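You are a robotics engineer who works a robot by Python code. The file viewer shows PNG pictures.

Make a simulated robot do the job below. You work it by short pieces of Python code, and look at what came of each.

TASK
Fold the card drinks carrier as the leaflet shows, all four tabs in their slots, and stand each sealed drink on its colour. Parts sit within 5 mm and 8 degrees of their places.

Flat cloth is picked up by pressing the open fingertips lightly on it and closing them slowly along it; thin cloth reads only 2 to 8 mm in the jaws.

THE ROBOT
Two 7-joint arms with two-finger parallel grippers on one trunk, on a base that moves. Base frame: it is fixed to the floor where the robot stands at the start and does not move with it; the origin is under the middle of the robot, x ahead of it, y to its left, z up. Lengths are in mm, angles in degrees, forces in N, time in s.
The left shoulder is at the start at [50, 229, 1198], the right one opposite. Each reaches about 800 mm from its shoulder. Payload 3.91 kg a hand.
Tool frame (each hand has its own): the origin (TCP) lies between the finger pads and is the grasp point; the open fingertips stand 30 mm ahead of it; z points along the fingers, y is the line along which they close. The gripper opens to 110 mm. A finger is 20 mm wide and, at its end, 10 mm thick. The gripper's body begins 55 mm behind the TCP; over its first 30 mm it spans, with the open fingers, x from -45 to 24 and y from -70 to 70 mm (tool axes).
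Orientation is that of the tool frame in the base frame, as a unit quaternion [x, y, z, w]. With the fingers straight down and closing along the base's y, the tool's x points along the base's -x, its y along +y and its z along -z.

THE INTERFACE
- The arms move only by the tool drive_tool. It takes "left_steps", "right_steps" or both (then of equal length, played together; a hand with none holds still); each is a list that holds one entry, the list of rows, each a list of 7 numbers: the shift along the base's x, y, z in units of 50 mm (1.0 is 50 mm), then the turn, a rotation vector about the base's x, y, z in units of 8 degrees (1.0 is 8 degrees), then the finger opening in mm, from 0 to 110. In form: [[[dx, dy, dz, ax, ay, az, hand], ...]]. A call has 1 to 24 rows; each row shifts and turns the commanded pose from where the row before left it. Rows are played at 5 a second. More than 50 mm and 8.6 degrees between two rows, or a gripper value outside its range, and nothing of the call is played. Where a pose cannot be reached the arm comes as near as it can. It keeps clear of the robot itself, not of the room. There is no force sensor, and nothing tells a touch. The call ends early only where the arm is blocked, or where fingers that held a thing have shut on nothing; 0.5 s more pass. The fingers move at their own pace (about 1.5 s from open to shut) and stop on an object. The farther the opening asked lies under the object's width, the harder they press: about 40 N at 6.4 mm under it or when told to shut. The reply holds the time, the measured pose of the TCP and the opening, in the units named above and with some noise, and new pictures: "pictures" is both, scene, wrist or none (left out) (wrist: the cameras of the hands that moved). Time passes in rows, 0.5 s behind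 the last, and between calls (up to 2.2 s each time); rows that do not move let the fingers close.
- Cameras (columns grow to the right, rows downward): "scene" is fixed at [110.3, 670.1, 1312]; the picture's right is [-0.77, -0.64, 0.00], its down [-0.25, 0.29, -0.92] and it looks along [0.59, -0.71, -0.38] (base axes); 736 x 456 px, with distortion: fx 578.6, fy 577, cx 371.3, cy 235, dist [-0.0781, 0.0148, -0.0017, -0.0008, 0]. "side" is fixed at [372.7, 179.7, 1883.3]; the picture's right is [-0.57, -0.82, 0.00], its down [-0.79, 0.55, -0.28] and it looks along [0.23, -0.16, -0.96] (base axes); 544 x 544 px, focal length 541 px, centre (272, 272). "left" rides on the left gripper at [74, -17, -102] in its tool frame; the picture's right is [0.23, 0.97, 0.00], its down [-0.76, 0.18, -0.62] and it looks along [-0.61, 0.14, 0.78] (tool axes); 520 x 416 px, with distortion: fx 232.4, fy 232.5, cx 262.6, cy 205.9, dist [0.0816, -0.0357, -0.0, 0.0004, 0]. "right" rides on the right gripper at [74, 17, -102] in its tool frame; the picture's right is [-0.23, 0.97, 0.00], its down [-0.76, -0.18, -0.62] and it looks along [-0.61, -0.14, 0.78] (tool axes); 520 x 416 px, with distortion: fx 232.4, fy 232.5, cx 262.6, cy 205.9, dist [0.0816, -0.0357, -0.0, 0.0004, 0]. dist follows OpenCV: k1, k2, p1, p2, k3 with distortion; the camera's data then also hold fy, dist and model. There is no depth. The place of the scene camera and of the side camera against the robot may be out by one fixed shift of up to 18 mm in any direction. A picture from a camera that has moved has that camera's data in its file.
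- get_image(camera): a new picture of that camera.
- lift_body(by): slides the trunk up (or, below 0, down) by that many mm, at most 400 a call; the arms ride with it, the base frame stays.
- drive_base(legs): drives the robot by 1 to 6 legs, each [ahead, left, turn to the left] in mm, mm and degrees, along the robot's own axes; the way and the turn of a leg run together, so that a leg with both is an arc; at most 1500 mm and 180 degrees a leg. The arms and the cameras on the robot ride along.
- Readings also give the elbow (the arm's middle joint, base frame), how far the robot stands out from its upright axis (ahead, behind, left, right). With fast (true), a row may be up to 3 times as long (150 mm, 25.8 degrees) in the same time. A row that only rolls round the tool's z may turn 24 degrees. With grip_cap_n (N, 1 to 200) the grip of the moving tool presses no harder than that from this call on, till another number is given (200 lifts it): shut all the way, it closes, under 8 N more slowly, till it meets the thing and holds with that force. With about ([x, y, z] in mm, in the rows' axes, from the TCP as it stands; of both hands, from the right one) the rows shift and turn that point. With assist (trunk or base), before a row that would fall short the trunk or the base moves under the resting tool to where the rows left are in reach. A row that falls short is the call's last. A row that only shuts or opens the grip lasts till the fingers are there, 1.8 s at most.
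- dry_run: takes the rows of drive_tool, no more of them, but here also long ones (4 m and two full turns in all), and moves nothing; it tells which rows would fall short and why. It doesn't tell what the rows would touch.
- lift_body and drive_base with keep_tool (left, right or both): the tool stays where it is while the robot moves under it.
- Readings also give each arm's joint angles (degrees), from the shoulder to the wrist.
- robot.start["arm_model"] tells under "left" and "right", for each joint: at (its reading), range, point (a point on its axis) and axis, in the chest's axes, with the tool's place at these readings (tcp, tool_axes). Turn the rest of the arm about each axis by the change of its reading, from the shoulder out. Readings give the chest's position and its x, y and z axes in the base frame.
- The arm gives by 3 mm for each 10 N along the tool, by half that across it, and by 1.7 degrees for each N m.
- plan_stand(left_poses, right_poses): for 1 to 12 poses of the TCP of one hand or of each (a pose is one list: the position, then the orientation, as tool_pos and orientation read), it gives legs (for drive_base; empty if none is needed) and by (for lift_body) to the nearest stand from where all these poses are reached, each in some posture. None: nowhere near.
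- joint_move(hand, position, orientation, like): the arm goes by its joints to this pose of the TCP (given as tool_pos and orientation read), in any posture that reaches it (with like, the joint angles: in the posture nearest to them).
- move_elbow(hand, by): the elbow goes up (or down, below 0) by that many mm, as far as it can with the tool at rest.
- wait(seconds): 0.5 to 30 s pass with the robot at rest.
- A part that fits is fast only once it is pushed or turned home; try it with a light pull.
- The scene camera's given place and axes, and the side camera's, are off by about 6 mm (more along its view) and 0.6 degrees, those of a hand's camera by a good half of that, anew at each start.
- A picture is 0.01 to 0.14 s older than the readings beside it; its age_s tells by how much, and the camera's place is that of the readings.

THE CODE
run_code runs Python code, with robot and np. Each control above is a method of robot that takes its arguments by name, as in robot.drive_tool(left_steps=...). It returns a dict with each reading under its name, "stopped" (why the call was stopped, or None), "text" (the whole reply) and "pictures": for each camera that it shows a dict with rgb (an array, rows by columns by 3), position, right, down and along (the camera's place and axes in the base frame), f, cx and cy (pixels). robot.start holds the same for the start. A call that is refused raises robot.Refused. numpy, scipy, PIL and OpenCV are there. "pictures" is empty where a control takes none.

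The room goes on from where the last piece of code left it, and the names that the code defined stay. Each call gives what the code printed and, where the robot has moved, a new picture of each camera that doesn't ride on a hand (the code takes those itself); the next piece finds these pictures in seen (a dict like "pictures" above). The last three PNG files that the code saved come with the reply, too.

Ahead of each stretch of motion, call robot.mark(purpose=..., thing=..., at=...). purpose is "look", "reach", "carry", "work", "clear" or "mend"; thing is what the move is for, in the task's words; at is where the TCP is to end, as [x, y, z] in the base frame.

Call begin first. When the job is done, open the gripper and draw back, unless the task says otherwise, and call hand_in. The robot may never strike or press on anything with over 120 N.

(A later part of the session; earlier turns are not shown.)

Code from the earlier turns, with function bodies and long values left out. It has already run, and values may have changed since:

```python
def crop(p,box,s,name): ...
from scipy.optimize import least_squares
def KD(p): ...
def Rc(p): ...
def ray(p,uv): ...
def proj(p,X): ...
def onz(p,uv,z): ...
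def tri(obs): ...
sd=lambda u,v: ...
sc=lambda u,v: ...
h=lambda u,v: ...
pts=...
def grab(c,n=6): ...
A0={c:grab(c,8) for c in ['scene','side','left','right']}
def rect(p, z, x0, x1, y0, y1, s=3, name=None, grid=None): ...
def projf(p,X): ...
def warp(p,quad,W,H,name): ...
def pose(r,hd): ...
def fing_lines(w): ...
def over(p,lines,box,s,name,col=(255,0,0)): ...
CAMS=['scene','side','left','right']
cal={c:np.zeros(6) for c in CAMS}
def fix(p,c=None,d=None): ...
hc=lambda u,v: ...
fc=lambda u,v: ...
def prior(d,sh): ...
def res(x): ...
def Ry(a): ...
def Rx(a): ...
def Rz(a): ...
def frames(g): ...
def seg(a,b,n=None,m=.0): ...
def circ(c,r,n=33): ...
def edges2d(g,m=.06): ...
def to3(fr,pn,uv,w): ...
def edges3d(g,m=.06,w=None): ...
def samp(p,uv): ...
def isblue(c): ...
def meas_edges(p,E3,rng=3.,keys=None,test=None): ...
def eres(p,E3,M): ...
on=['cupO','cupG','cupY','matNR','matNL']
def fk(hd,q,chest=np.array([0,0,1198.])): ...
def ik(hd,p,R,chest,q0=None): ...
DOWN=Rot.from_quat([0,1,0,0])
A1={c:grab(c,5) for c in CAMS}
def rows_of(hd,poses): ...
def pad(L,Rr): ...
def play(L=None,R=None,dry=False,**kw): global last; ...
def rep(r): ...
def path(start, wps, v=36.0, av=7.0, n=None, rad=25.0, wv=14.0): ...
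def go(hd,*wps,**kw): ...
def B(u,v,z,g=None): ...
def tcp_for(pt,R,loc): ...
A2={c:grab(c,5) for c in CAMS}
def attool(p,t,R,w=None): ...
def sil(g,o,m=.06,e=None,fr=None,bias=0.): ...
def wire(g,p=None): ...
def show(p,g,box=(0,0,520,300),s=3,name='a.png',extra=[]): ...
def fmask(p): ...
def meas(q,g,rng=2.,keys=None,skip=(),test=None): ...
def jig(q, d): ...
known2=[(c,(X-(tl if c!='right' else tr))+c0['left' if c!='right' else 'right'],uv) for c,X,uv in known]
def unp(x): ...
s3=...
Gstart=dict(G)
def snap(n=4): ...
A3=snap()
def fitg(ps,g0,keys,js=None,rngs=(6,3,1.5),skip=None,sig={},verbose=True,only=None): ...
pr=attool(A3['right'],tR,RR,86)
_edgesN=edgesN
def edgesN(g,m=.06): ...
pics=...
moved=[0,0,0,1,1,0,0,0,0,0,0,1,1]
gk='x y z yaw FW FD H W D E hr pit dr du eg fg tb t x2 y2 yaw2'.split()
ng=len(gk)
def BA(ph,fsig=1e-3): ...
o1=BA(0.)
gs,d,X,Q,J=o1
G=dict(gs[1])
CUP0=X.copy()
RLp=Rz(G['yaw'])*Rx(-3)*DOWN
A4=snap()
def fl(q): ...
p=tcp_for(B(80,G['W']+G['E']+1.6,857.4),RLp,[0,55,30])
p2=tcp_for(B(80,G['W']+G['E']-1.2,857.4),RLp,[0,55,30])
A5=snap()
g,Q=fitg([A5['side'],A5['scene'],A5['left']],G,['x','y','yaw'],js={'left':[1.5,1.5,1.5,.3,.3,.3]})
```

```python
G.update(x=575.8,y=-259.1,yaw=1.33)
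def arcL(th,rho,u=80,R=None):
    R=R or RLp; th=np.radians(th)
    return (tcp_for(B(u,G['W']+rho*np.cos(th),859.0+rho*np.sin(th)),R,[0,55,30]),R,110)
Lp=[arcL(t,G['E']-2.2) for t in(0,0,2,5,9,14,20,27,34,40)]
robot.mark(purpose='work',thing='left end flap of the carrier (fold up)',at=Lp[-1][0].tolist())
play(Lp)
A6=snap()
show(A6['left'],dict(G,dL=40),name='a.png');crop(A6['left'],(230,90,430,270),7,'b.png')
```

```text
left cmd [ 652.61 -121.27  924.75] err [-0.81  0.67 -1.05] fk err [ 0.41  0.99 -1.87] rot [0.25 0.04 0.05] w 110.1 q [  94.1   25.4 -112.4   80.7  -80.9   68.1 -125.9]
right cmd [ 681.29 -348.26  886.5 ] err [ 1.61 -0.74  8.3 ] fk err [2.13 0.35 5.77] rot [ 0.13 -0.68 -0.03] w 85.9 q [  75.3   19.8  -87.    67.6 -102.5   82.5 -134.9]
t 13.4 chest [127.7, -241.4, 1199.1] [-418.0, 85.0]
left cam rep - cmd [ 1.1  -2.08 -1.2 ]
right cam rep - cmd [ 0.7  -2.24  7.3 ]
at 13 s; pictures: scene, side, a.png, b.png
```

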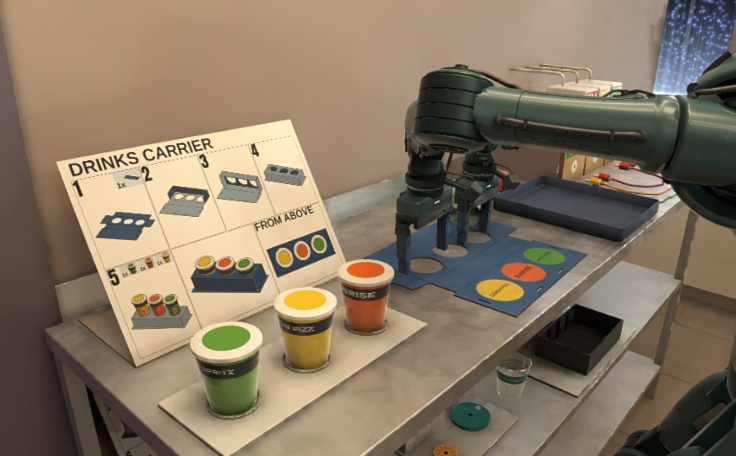

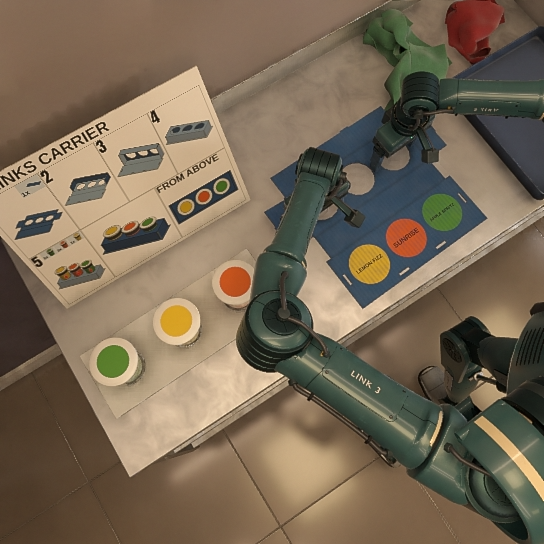

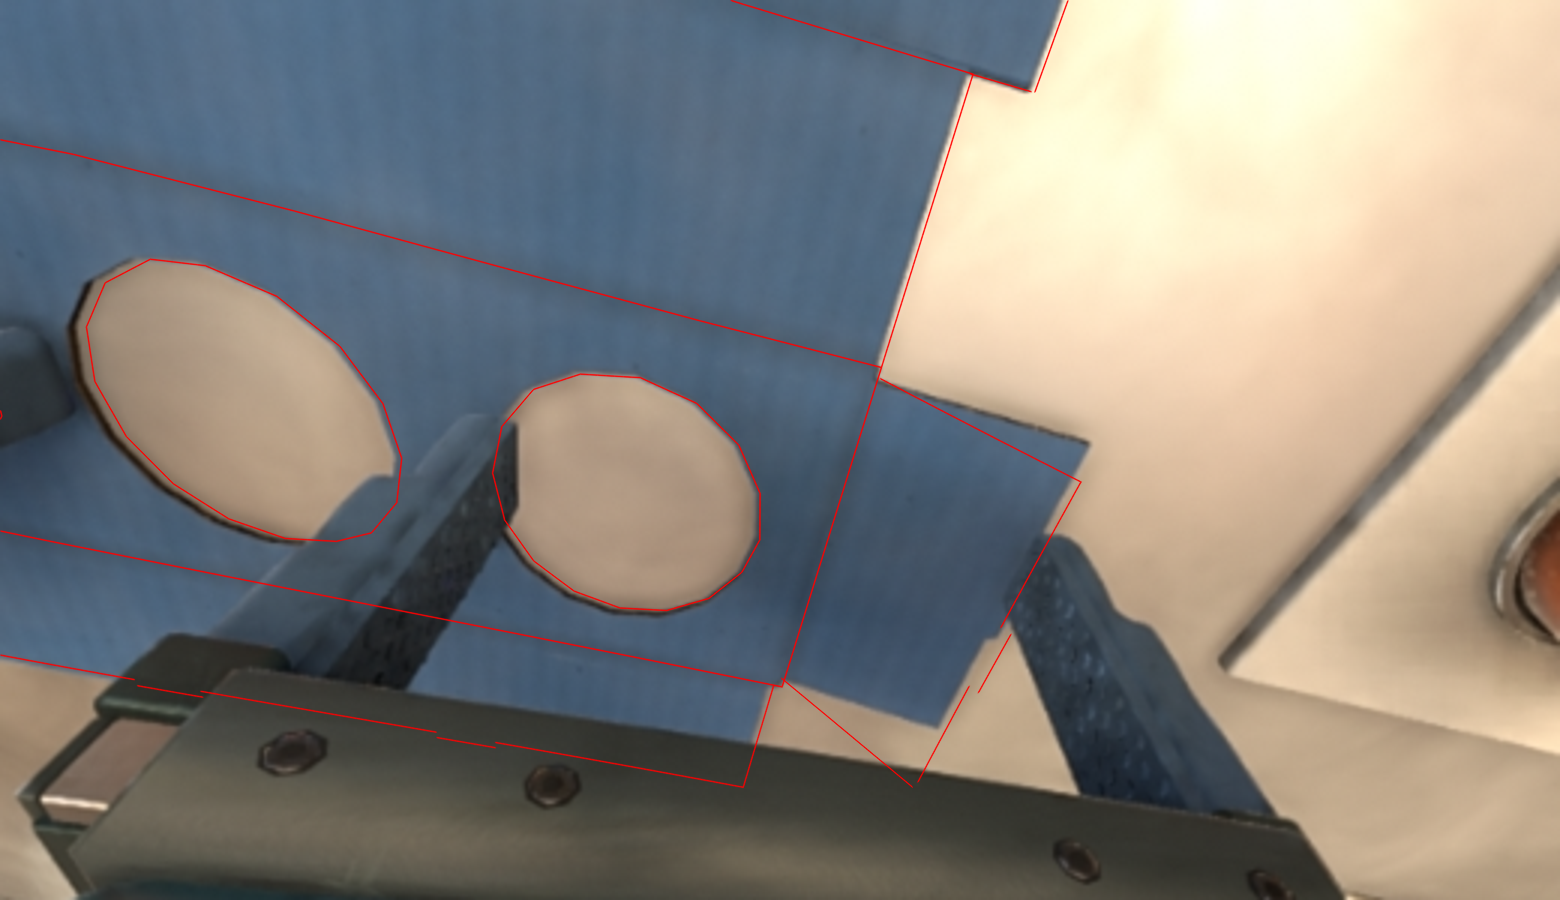

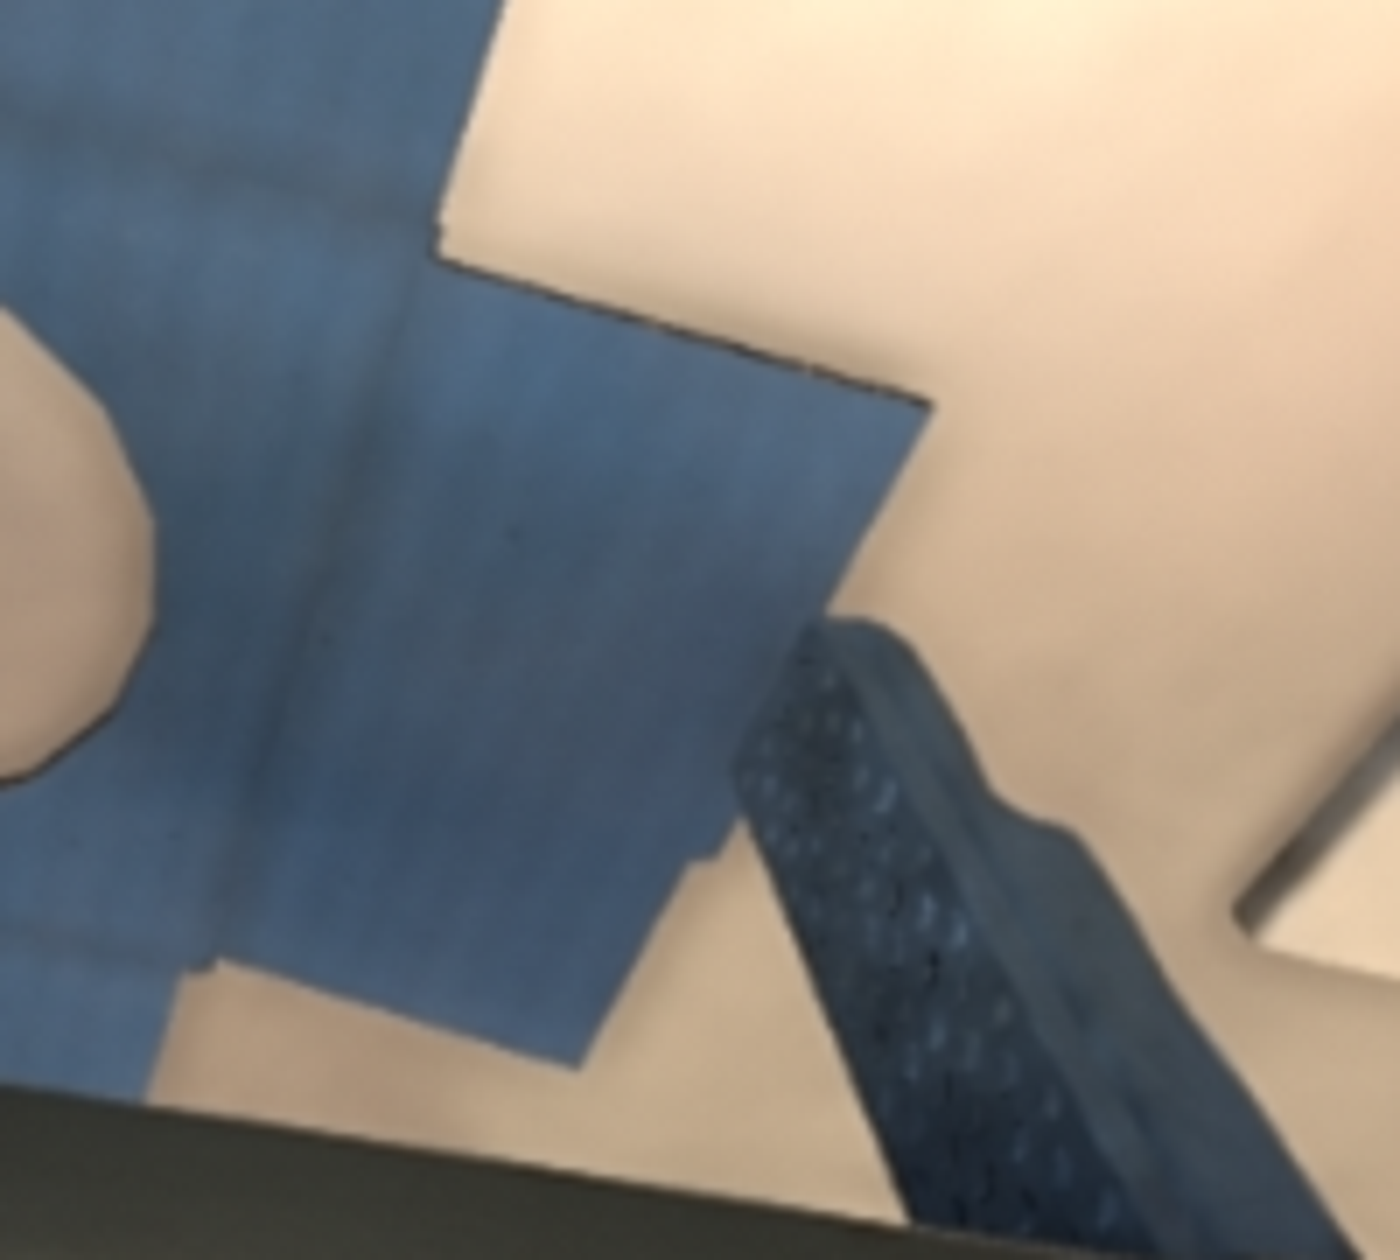

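```python
JS={'left':[1.5,1.5,1.5,.3,.3,.3],'right':[1.5,1.5,1.5,.3,.3,.3]}
g,Q=fitg([A6['side'],A6['scene'],A6['left']],dict(G,dL=8),['x','y','yaw','dL'],js=JS)
show(Q[2],g,name='a.png');show(A6['scene'],g,(340,215,440,305),12,'c.png');
```

```text
{'x': (575.59, 0.06), 'y': (-259.29, 0.08), 'yaw': (1.28, 0.03), 'dL': (8.04, 0.44)}
 jig left [ 0.22  0.64 -0.28  0.23  0.42  0.18]
 n,rms [('side', 243, 0.11), ('scene', 265, 0.24), ('left', 90, 0.12)]
at 13 s; pictures: a.png, c.png
```

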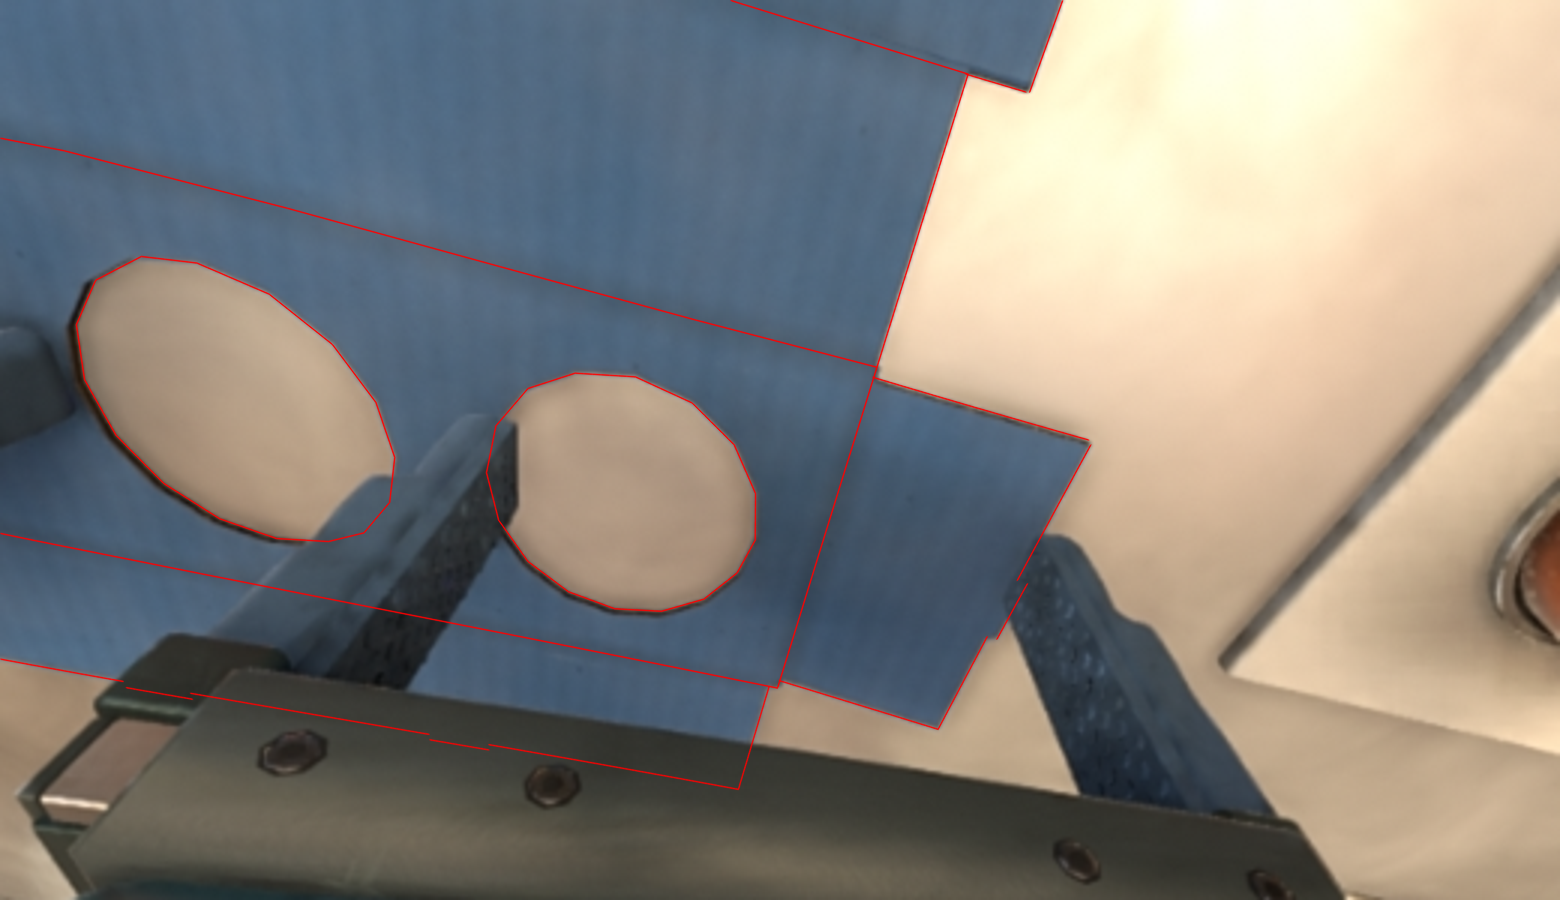

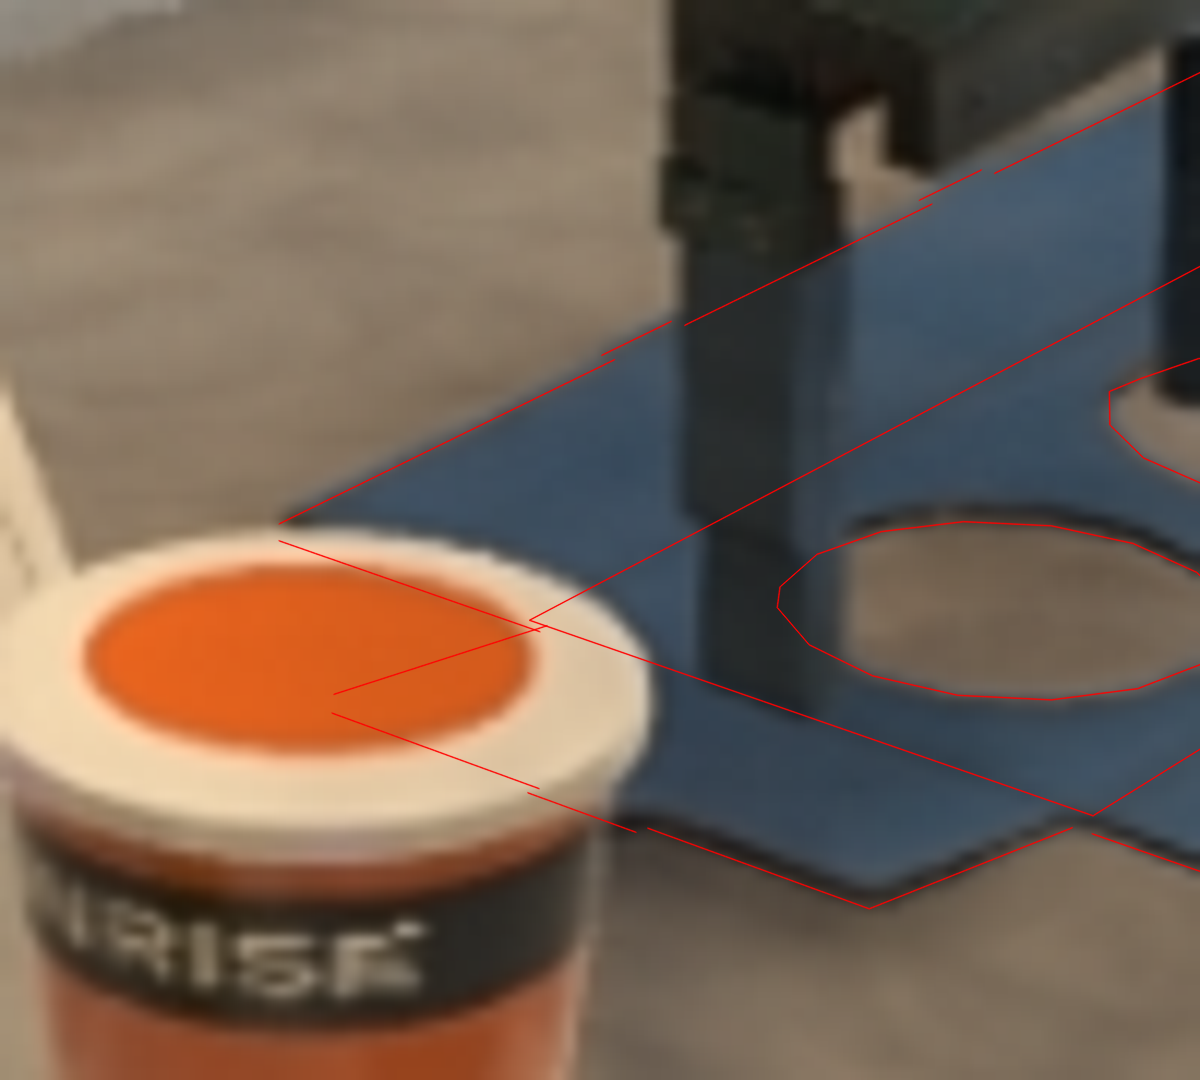

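```python
G.update(x=g['x'],y=g['y'],yaw=g['yaw'],dL=g['dL'])
TIP=32.; ZH=859.5
def flap_pose(which,r,z,tau,lat,w=110,g=None):
    # r: outward distance of the outer pad's lower edge from the crease, z: its height
    g=g or G; Y=Rz(g['yaw'])
    if which=='L': R=Y*Rx(-tau)*DOWN; pt=B(lat,g['W']+r,z,g); loc=[0,w/2,TIP]
    if which=='R': R=Y*Rx(tau)*DOWN; pt=B(lat,-g['W']-r,z,g); loc=[0,-w/2,TIP]
    if which=='F': R=Y*Ry(tau)*Rz(-90)*DOWN; pt=B(g['H']+g['D']+r,lat,z,g); loc=[0,w/2,TIP]
    return (tcp_for(pt,R,loc),R,w)
def fold_rz(th,s,dl,tau):
    t=np.radians(th); a=np.radians(max(90-tau,th)); e=np.array([np.cos(t),np.sin(t)])
    P_=(G['E']-dl)*e+1.5*np.array([e[1],-e[0]])-s*np.array([np.cos(a),np.sin(a)])
    return P_[0],ZH+P_[1]
tau=15
Lp=go('left',flap_pose('L',60,880,12,80),flap_pose('L',57,861,tau,80),n=6,rad=8)
prof=[(8,4.6,0),(8,4.6,3),(11,4.6,3.8),(16,4.6,4),(23,4.6,4.2),(32,4.6,4.5),(42,5,4.8),(53,5,5),(64,5,5),(75,5,5),(84,5,4.5),(90,5,4),(93,5,4)]
print([np.round(fold_rz(*a,tau),1) for a in prof])
Lp+=[flap_pose('L',*fold_rz(*a,tau),tau,80) for a in prof]
robot.mark(purpose='mend',thing='left end flap of the carrier (slipped; fold it up)',at=Lp[-1][0].tolist())
play(Lp[:13])
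A7=snap()
show(A7['left'],dict(G,dL=42),name='a.png');
```

```text
[array([ 51.9, 861. ]), array([ 48.9, 860.6]), array([ 47.8, 863. ]), array([ 46.7, 867.2]), array([ 44.7, 872.9]), array([ 41.1, 879.7]), array([ 35.8, 886.1]), array([ 29. , 892.4]), array([ 21.3, 897.5]), array([ 12.7, 901. ]), array([  6.1, 903. ]), array([  1.5, 903.9]), array([ -0.8, 903.9])]
left cmd [ 652.41 -116.41  931.22] err [-1.21  1.61 -0.82] fk err [-0.85  2.41  0.16] rot [ 0.41 -0.03  0.22] w 110.1 q [  92.7   32.8 -109.4   83.8  -75.4   61.4 -132.6]
right cmd [ 681.29 -348.26  886.5 ] err [ 0.01 -0.84  6.1 ] fk err [2.06 0.15 7.72] rot [ 0.13 -0.68 -0.03] w 85.9 q [  75.    19.9  -86.1   67.8 -103.    83.1 -134.9]
t 16.3 chest [128.5, -239.7, 1196.1] [-418.0, 85.0]
left cam rep - cmd [-0.91  0.19 -1.05]
right cam rep - cmd [ 0.1  -1.14  5.7 ]
at 16 s; pictures: scene, side, a.png
```

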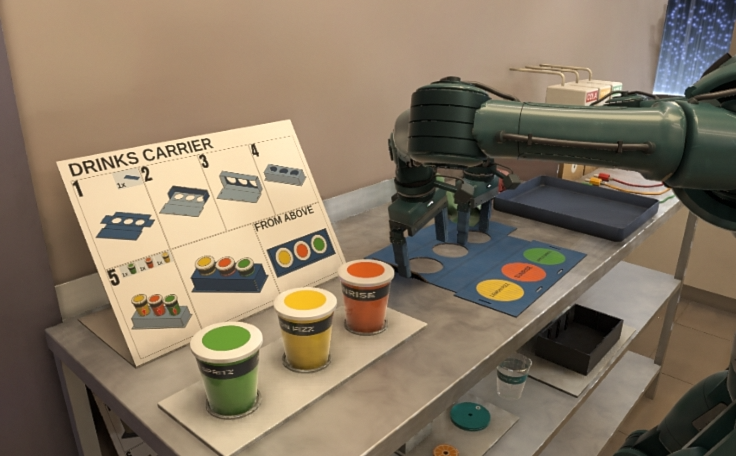

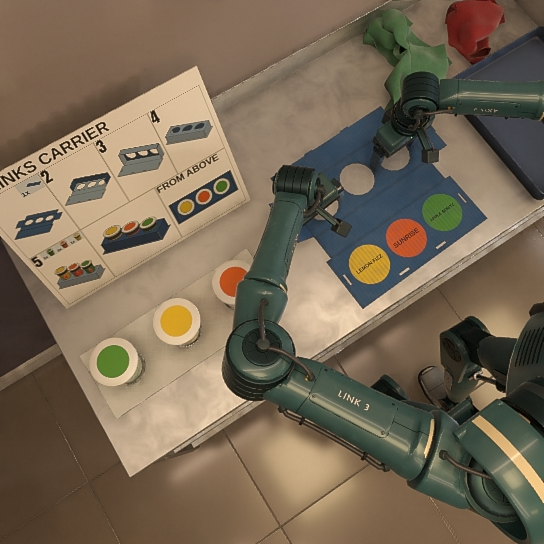

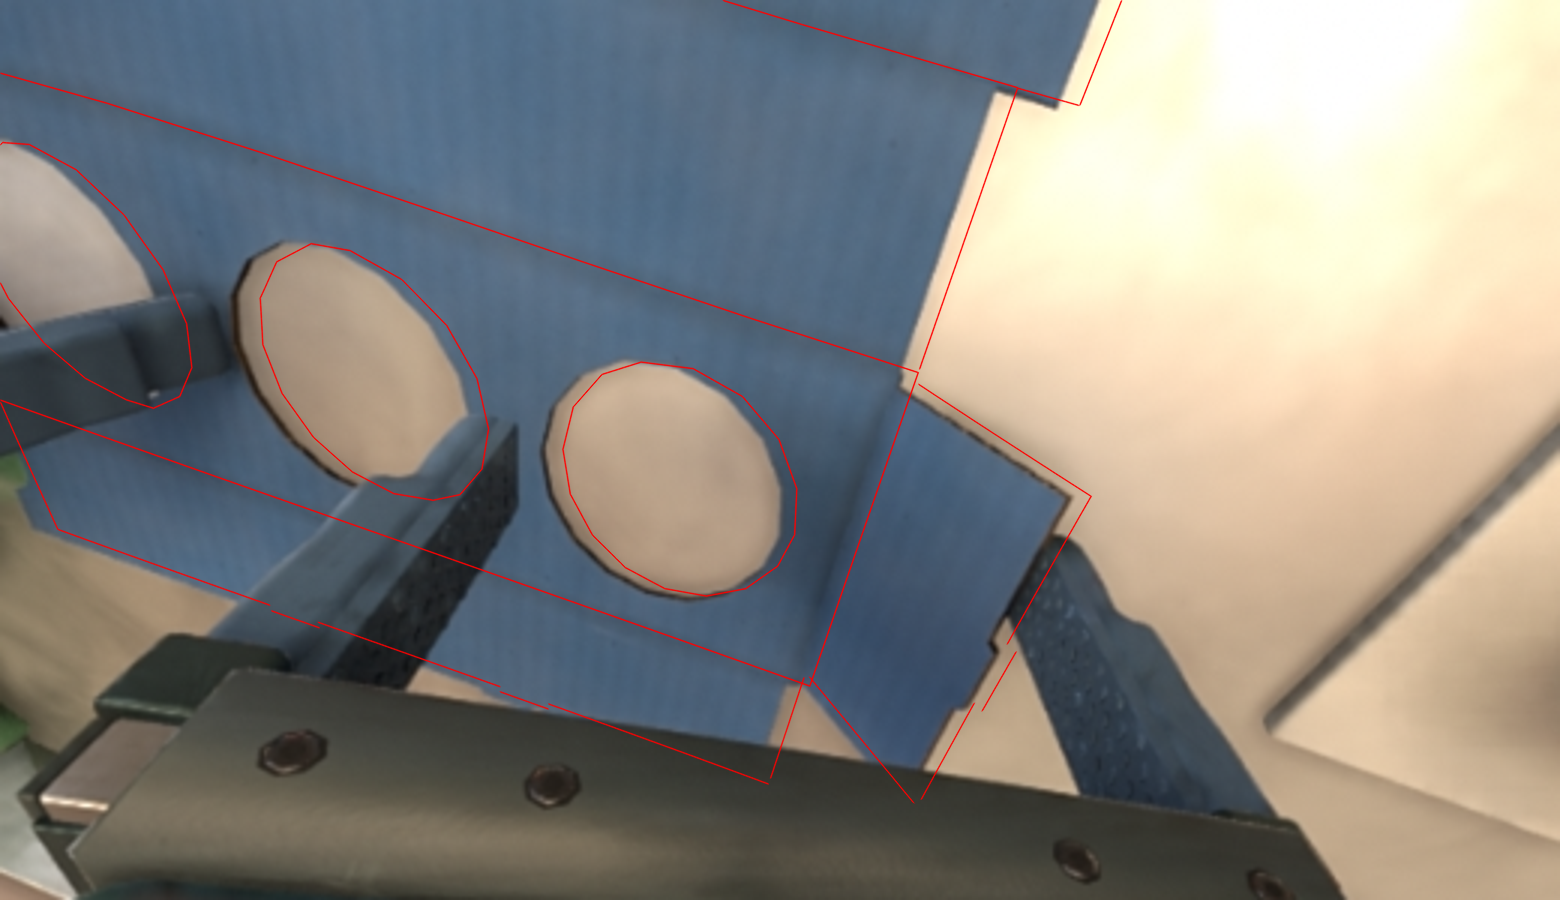

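```python
g,Q=fitg([A7['side'],A7['scene'],A7['left']],dict(G,dL=42),['x','y','yaw','dL'],js={'left':[3,3,3,.5,.5,.5]},rngs=(9,5,3,1.5))
robot.mark(purpose='work',thing='left end flap of the carrier (fold up)',at=Lp[-1][0].tolist())
play(Lp[13:])
A8=snap()
g,Q=fitg([A8['side'],A8['scene'],A8['left']],dict(g,dL=91),['x','y','yaw','dL'],js=JS,rngs=(9,5,3,1.5))
show(Q[2],g,name='a.png');crop(A8['left'],(260,70,440,270),6,'b.png')
```

```text
{'x': (575.39, 0.06), 'y': (-259.18, 0.09), 'yaw': (1.31, 0.04), 'dL': (40.21, 0.32)}
 jig left [-1.11  3.6  -0.66  0.53  0.47  0.41]
 n,rms [('side', 237, 0.12), ('scene', 250, 0.25), ('left', 103, 0.12)]
left cmd [ 653.23 -153.06  949.07] err [-1.83  0.26  0.43] fk err [0.1  0.72 1.09] rot [ 0.05  0.04 -0.13] w 110.1 q [  93.8   28.  -107.7   82.4  -74.7   62.8 -128.9]
right cmd [ 681.29 -348.26  886.5 ] err [-0.09 -0.74  6.1 ] fk err [1.59 0.1  7.23] rot [ 0.13 -0.68 -0.03] w 85.9 q [  75.    19.9  -86.2   67.8 -102.9   83.1 -134.9]
t 17.7 chest [128.5, -239.8, 1196.1] [-418.0, 85.0]
left cam rep - cmd [-0.43 -1.46 -0.39]
right cam rep - cmd [ 0.1  -1.14  5.8 ]
{'x': (575.28, 0.07), 'y': (-259.25, 0.09), 'yaw': (1.33, 0.04), 'dL': (91.0, 20.0)}
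 jig left [ 0.11  1.12  0.28 -0.02  0.61  0.28]
 n,rms [('side', 220, 0.13), ('scene', 249, 0.25), ('left', 104, 0.23)]
at 18 s; pictures: scene, side, a.png, b.png
```

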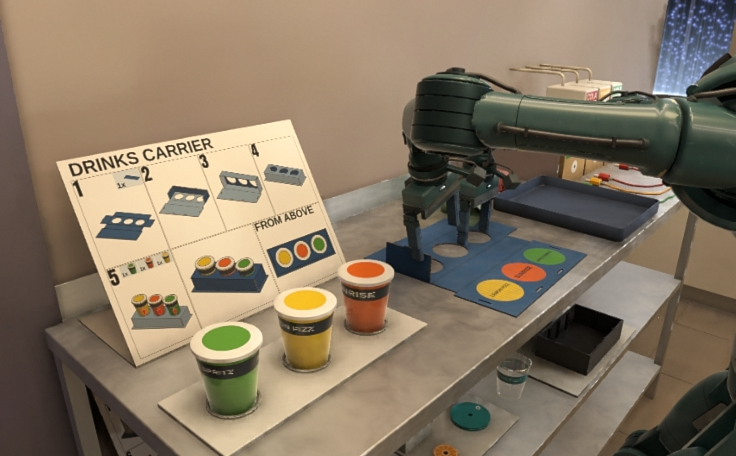

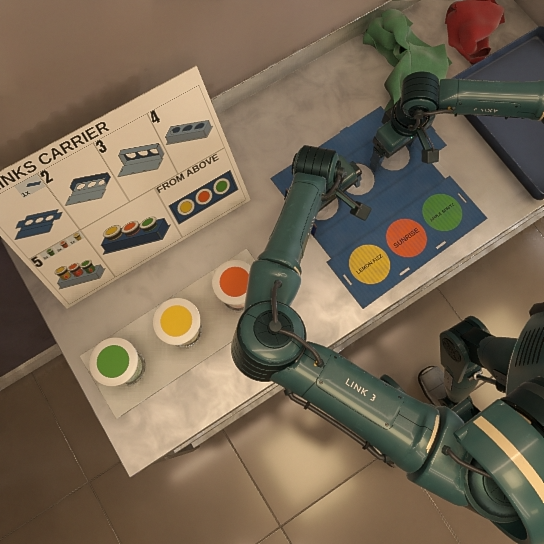

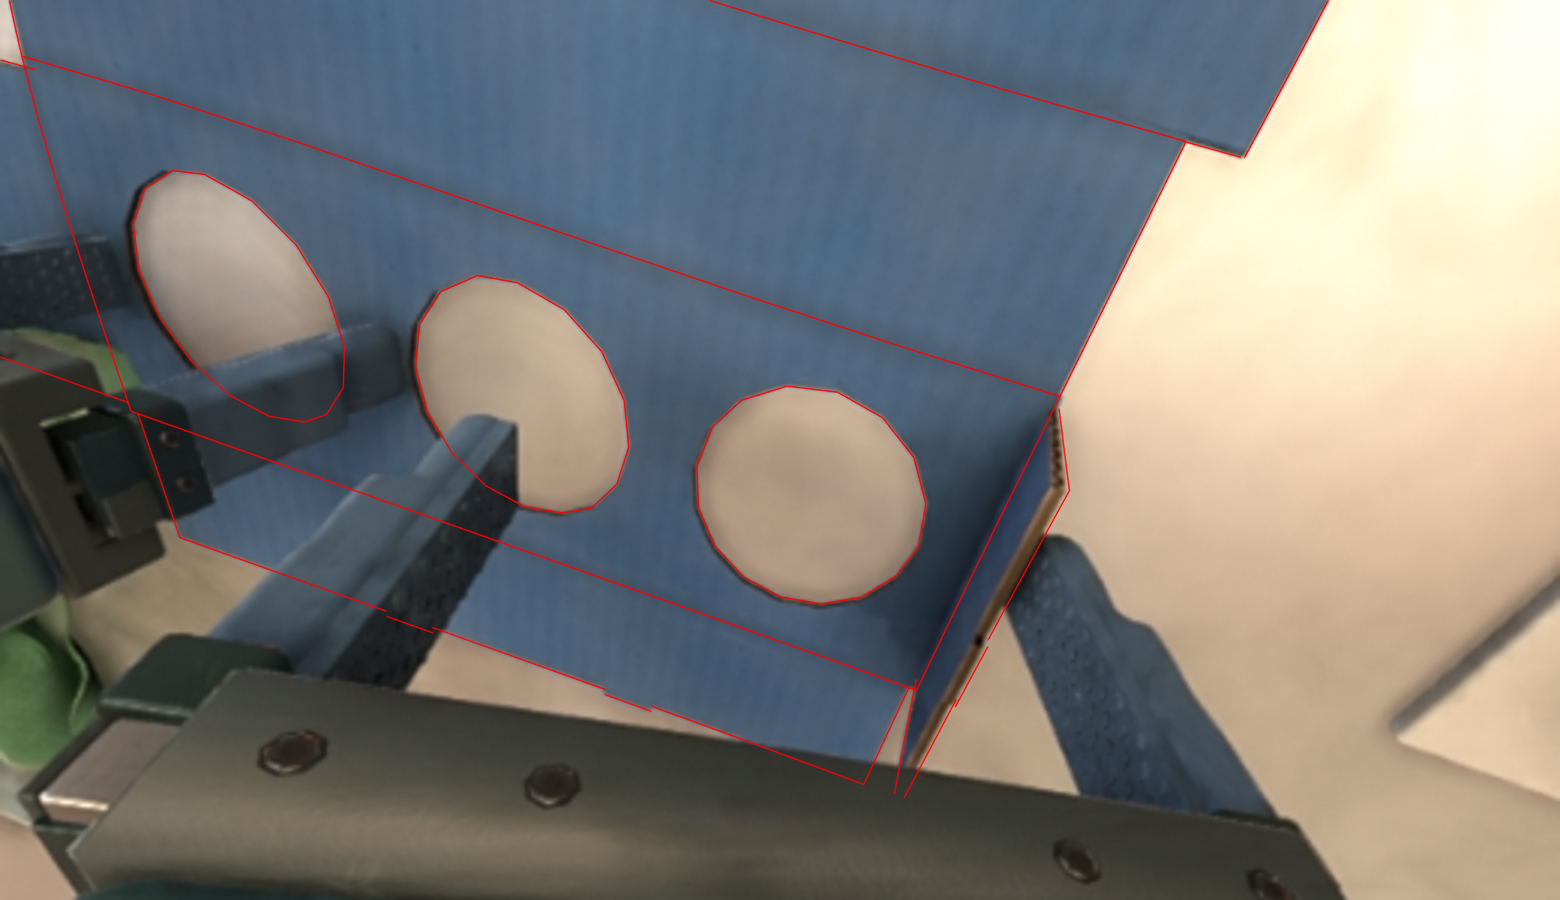

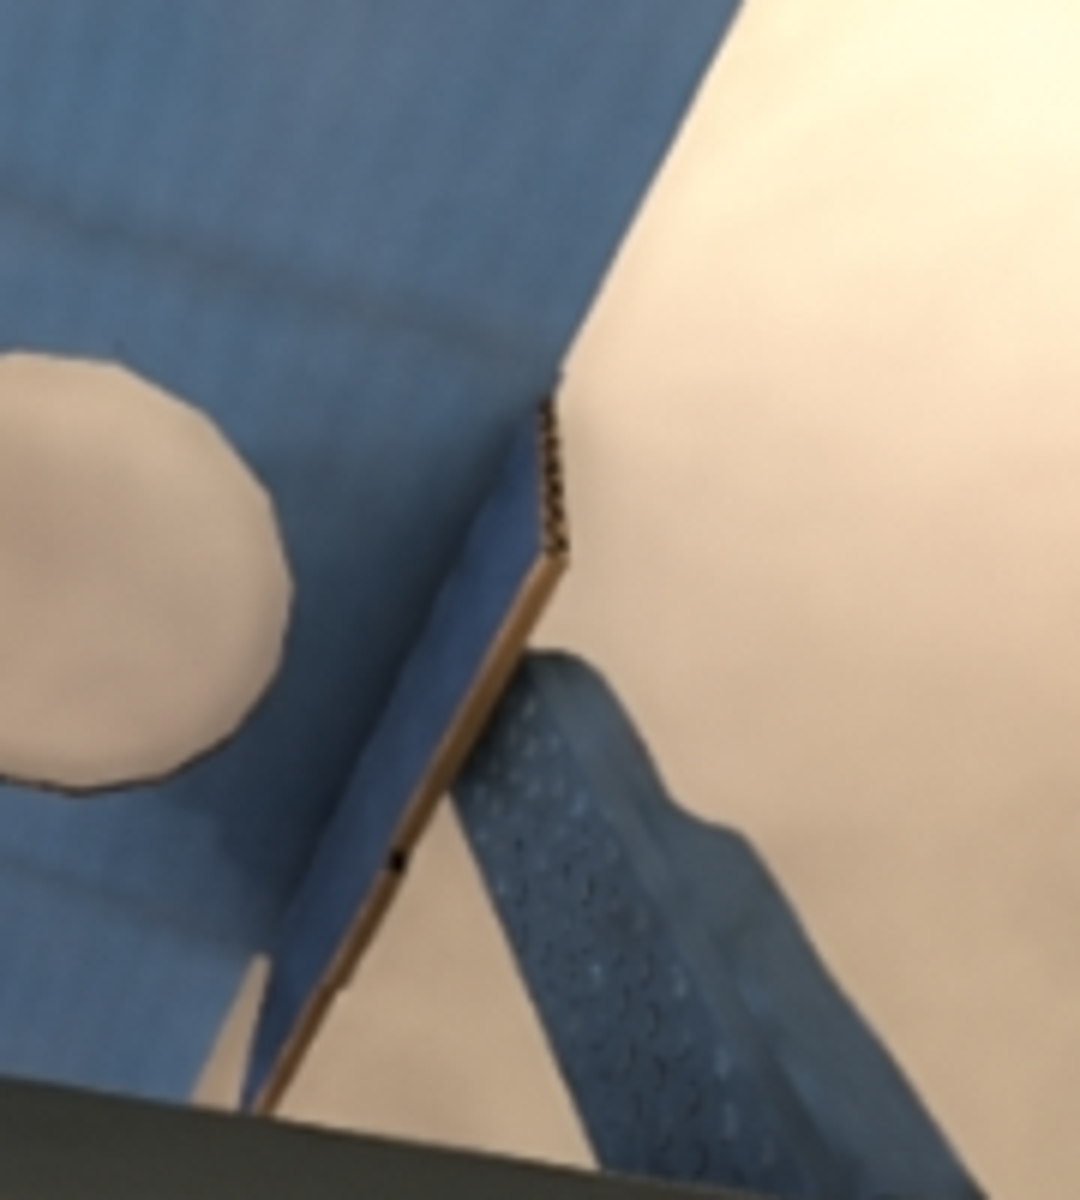

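```python
AK={'L':'dL','R':'dR','front':'c'}
def tipface(g,pn,w):
    e=edgesN(g,.04); fr=frames(g)
    return [to3(fr,pn,seg(v[1][0],v[1][-1],12),w) for k,v in e.items() if v[0]==pn and 'tip' in k]
def flap_angle(q,g,pn,lo=60,hi=115):
    # brown end face next to the blue face that the camera sees
    mk=fmask(q); out=[]; an=np.arange(lo,hi,.1)
    for a in an:
        gg=dict(g,**{AK[pn]:a}); o,R=frames(gg)[pn]; sg=np.sign(R.inv().apply(q['position']-o)[2])
        X=np.concatenate(tipface(gg,pn,sg*1.5)); X2=X-R.apply([0,0,sg*1.]); uv=projf(q,X)
        tg=projf(q,X+R.apply([1,0,0] if pn!='front' else [0,1,0]))-uv; tg/=np.linalg.norm(tg,axis=1)[:,None]; n=tg[:,::-1]*[1,-1]; n*=np.sign(((projf(q,X2)-uv)*n).sum(1))[:,None]
        ok=(uv[:,0]>3)&(uv[:,0]<516)&(uv[:,1]>3)&(uv[:,1]<410); ok[ok]&=mk[uv[ok,1].astype(int),uv[ok,0].astype(int)]==0
        if ok.sum()<3: out.append(0); continue
        f=lambda c:(c[:,0]-c[:,2])/(c[:,0]+c[:,2]+20)
        out.append(np.mean(f(samp(q,uv[ok]+n[ok]))-f(samp(q,uv[ok]-n[ok]))))
    out=np.array(out); j=out.argmax(); wj=np.maximum(out-out[j]*.7,0)*(abs(an-an[j])<2)
    return float((an*wj).sum()/wj.sum()),float(out[j])
def thick(g,pn):
    e=edgesN(g,0); fr=frames(g); return [to3(fr,pn,v[1],w) for v in e.values() if v[0]==pn for w in(1.5,-1.5)]
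Q8=Q; a8=flap_angle(Q[2],g,'L',80,100); print('held',a8); g8=dict(g,dL=a8[0])
over(Q[2],thick(g8,'L'),(280,115,380,265),9,'b.png')
Lp=[flap_pose('L',*fold_rz(t,5,5,tau),tau,80) for t in(87,77,70)]
robot.mark(purpose='look',thing='spring-back of the left end flap',at=Lp[-1][0].tolist())
play(Lp)
A9=snap()
g,Q=fitg([A9['side'],A9['scene'],A9['left']],dict(g,dL=82),['x','y','yaw'],js=JS,rngs=(7,3,1.5),skip={c:['L_'] for c in CAMS})
a9=flap_angle(Q[2],g,'L',60,100); print('free',a9); g['dL']=a9[0]
show(Q[2],g,name='a.png');over(Q[2],thick(g,'L'),(260,115,380,265),9,'c.png');
```

```text
held (91.74050706151998, 0.29006505012512207)
left cmd [ 652.84 -135.56  944.79] err [0.26 0.66 0.61] fk err [ 0.51 -0.65  1.15] rot [-0.06  0.04 -0.13] w 110.1 q [  93.3   30.3 -107.7   83.1  -75.    62.7 -130.6]
right cmd [ 681.29 -348.26  886.5 ] err [-0.09 -0.74  6.2 ] fk err [ 1.36 -0.15  7.23] rot [ 0.13 -0.68 -0.03] w 85.9 q [  75.    19.9  -86.2   67.8 -102.9   83.2 -134.9]
t 19.4 chest [128.6, -239.8, 1196.1] [-418.0, 85.0]
left cam rep - cmd [ 0.56 -2.86 -0.21]
right cam rep - cmd [ 0.1  -1.14  5.8 ]
{'x': (575.28, 0.07), 'y': (-259.23, 0.09), 'yaw': (1.34, 0.04)}
 jig left [ 0.6  -0.13  0.05 -0.05  0.58  0.3 ]
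 n,rms [('side', 224, 0.13), ('scene', 252, 0.28), ('left', 104, 0.13)]
free (70.55272091889834, 0.3073880970478058)
at 19 s; pictures: scene, side, b.png, a.png, c.png
```

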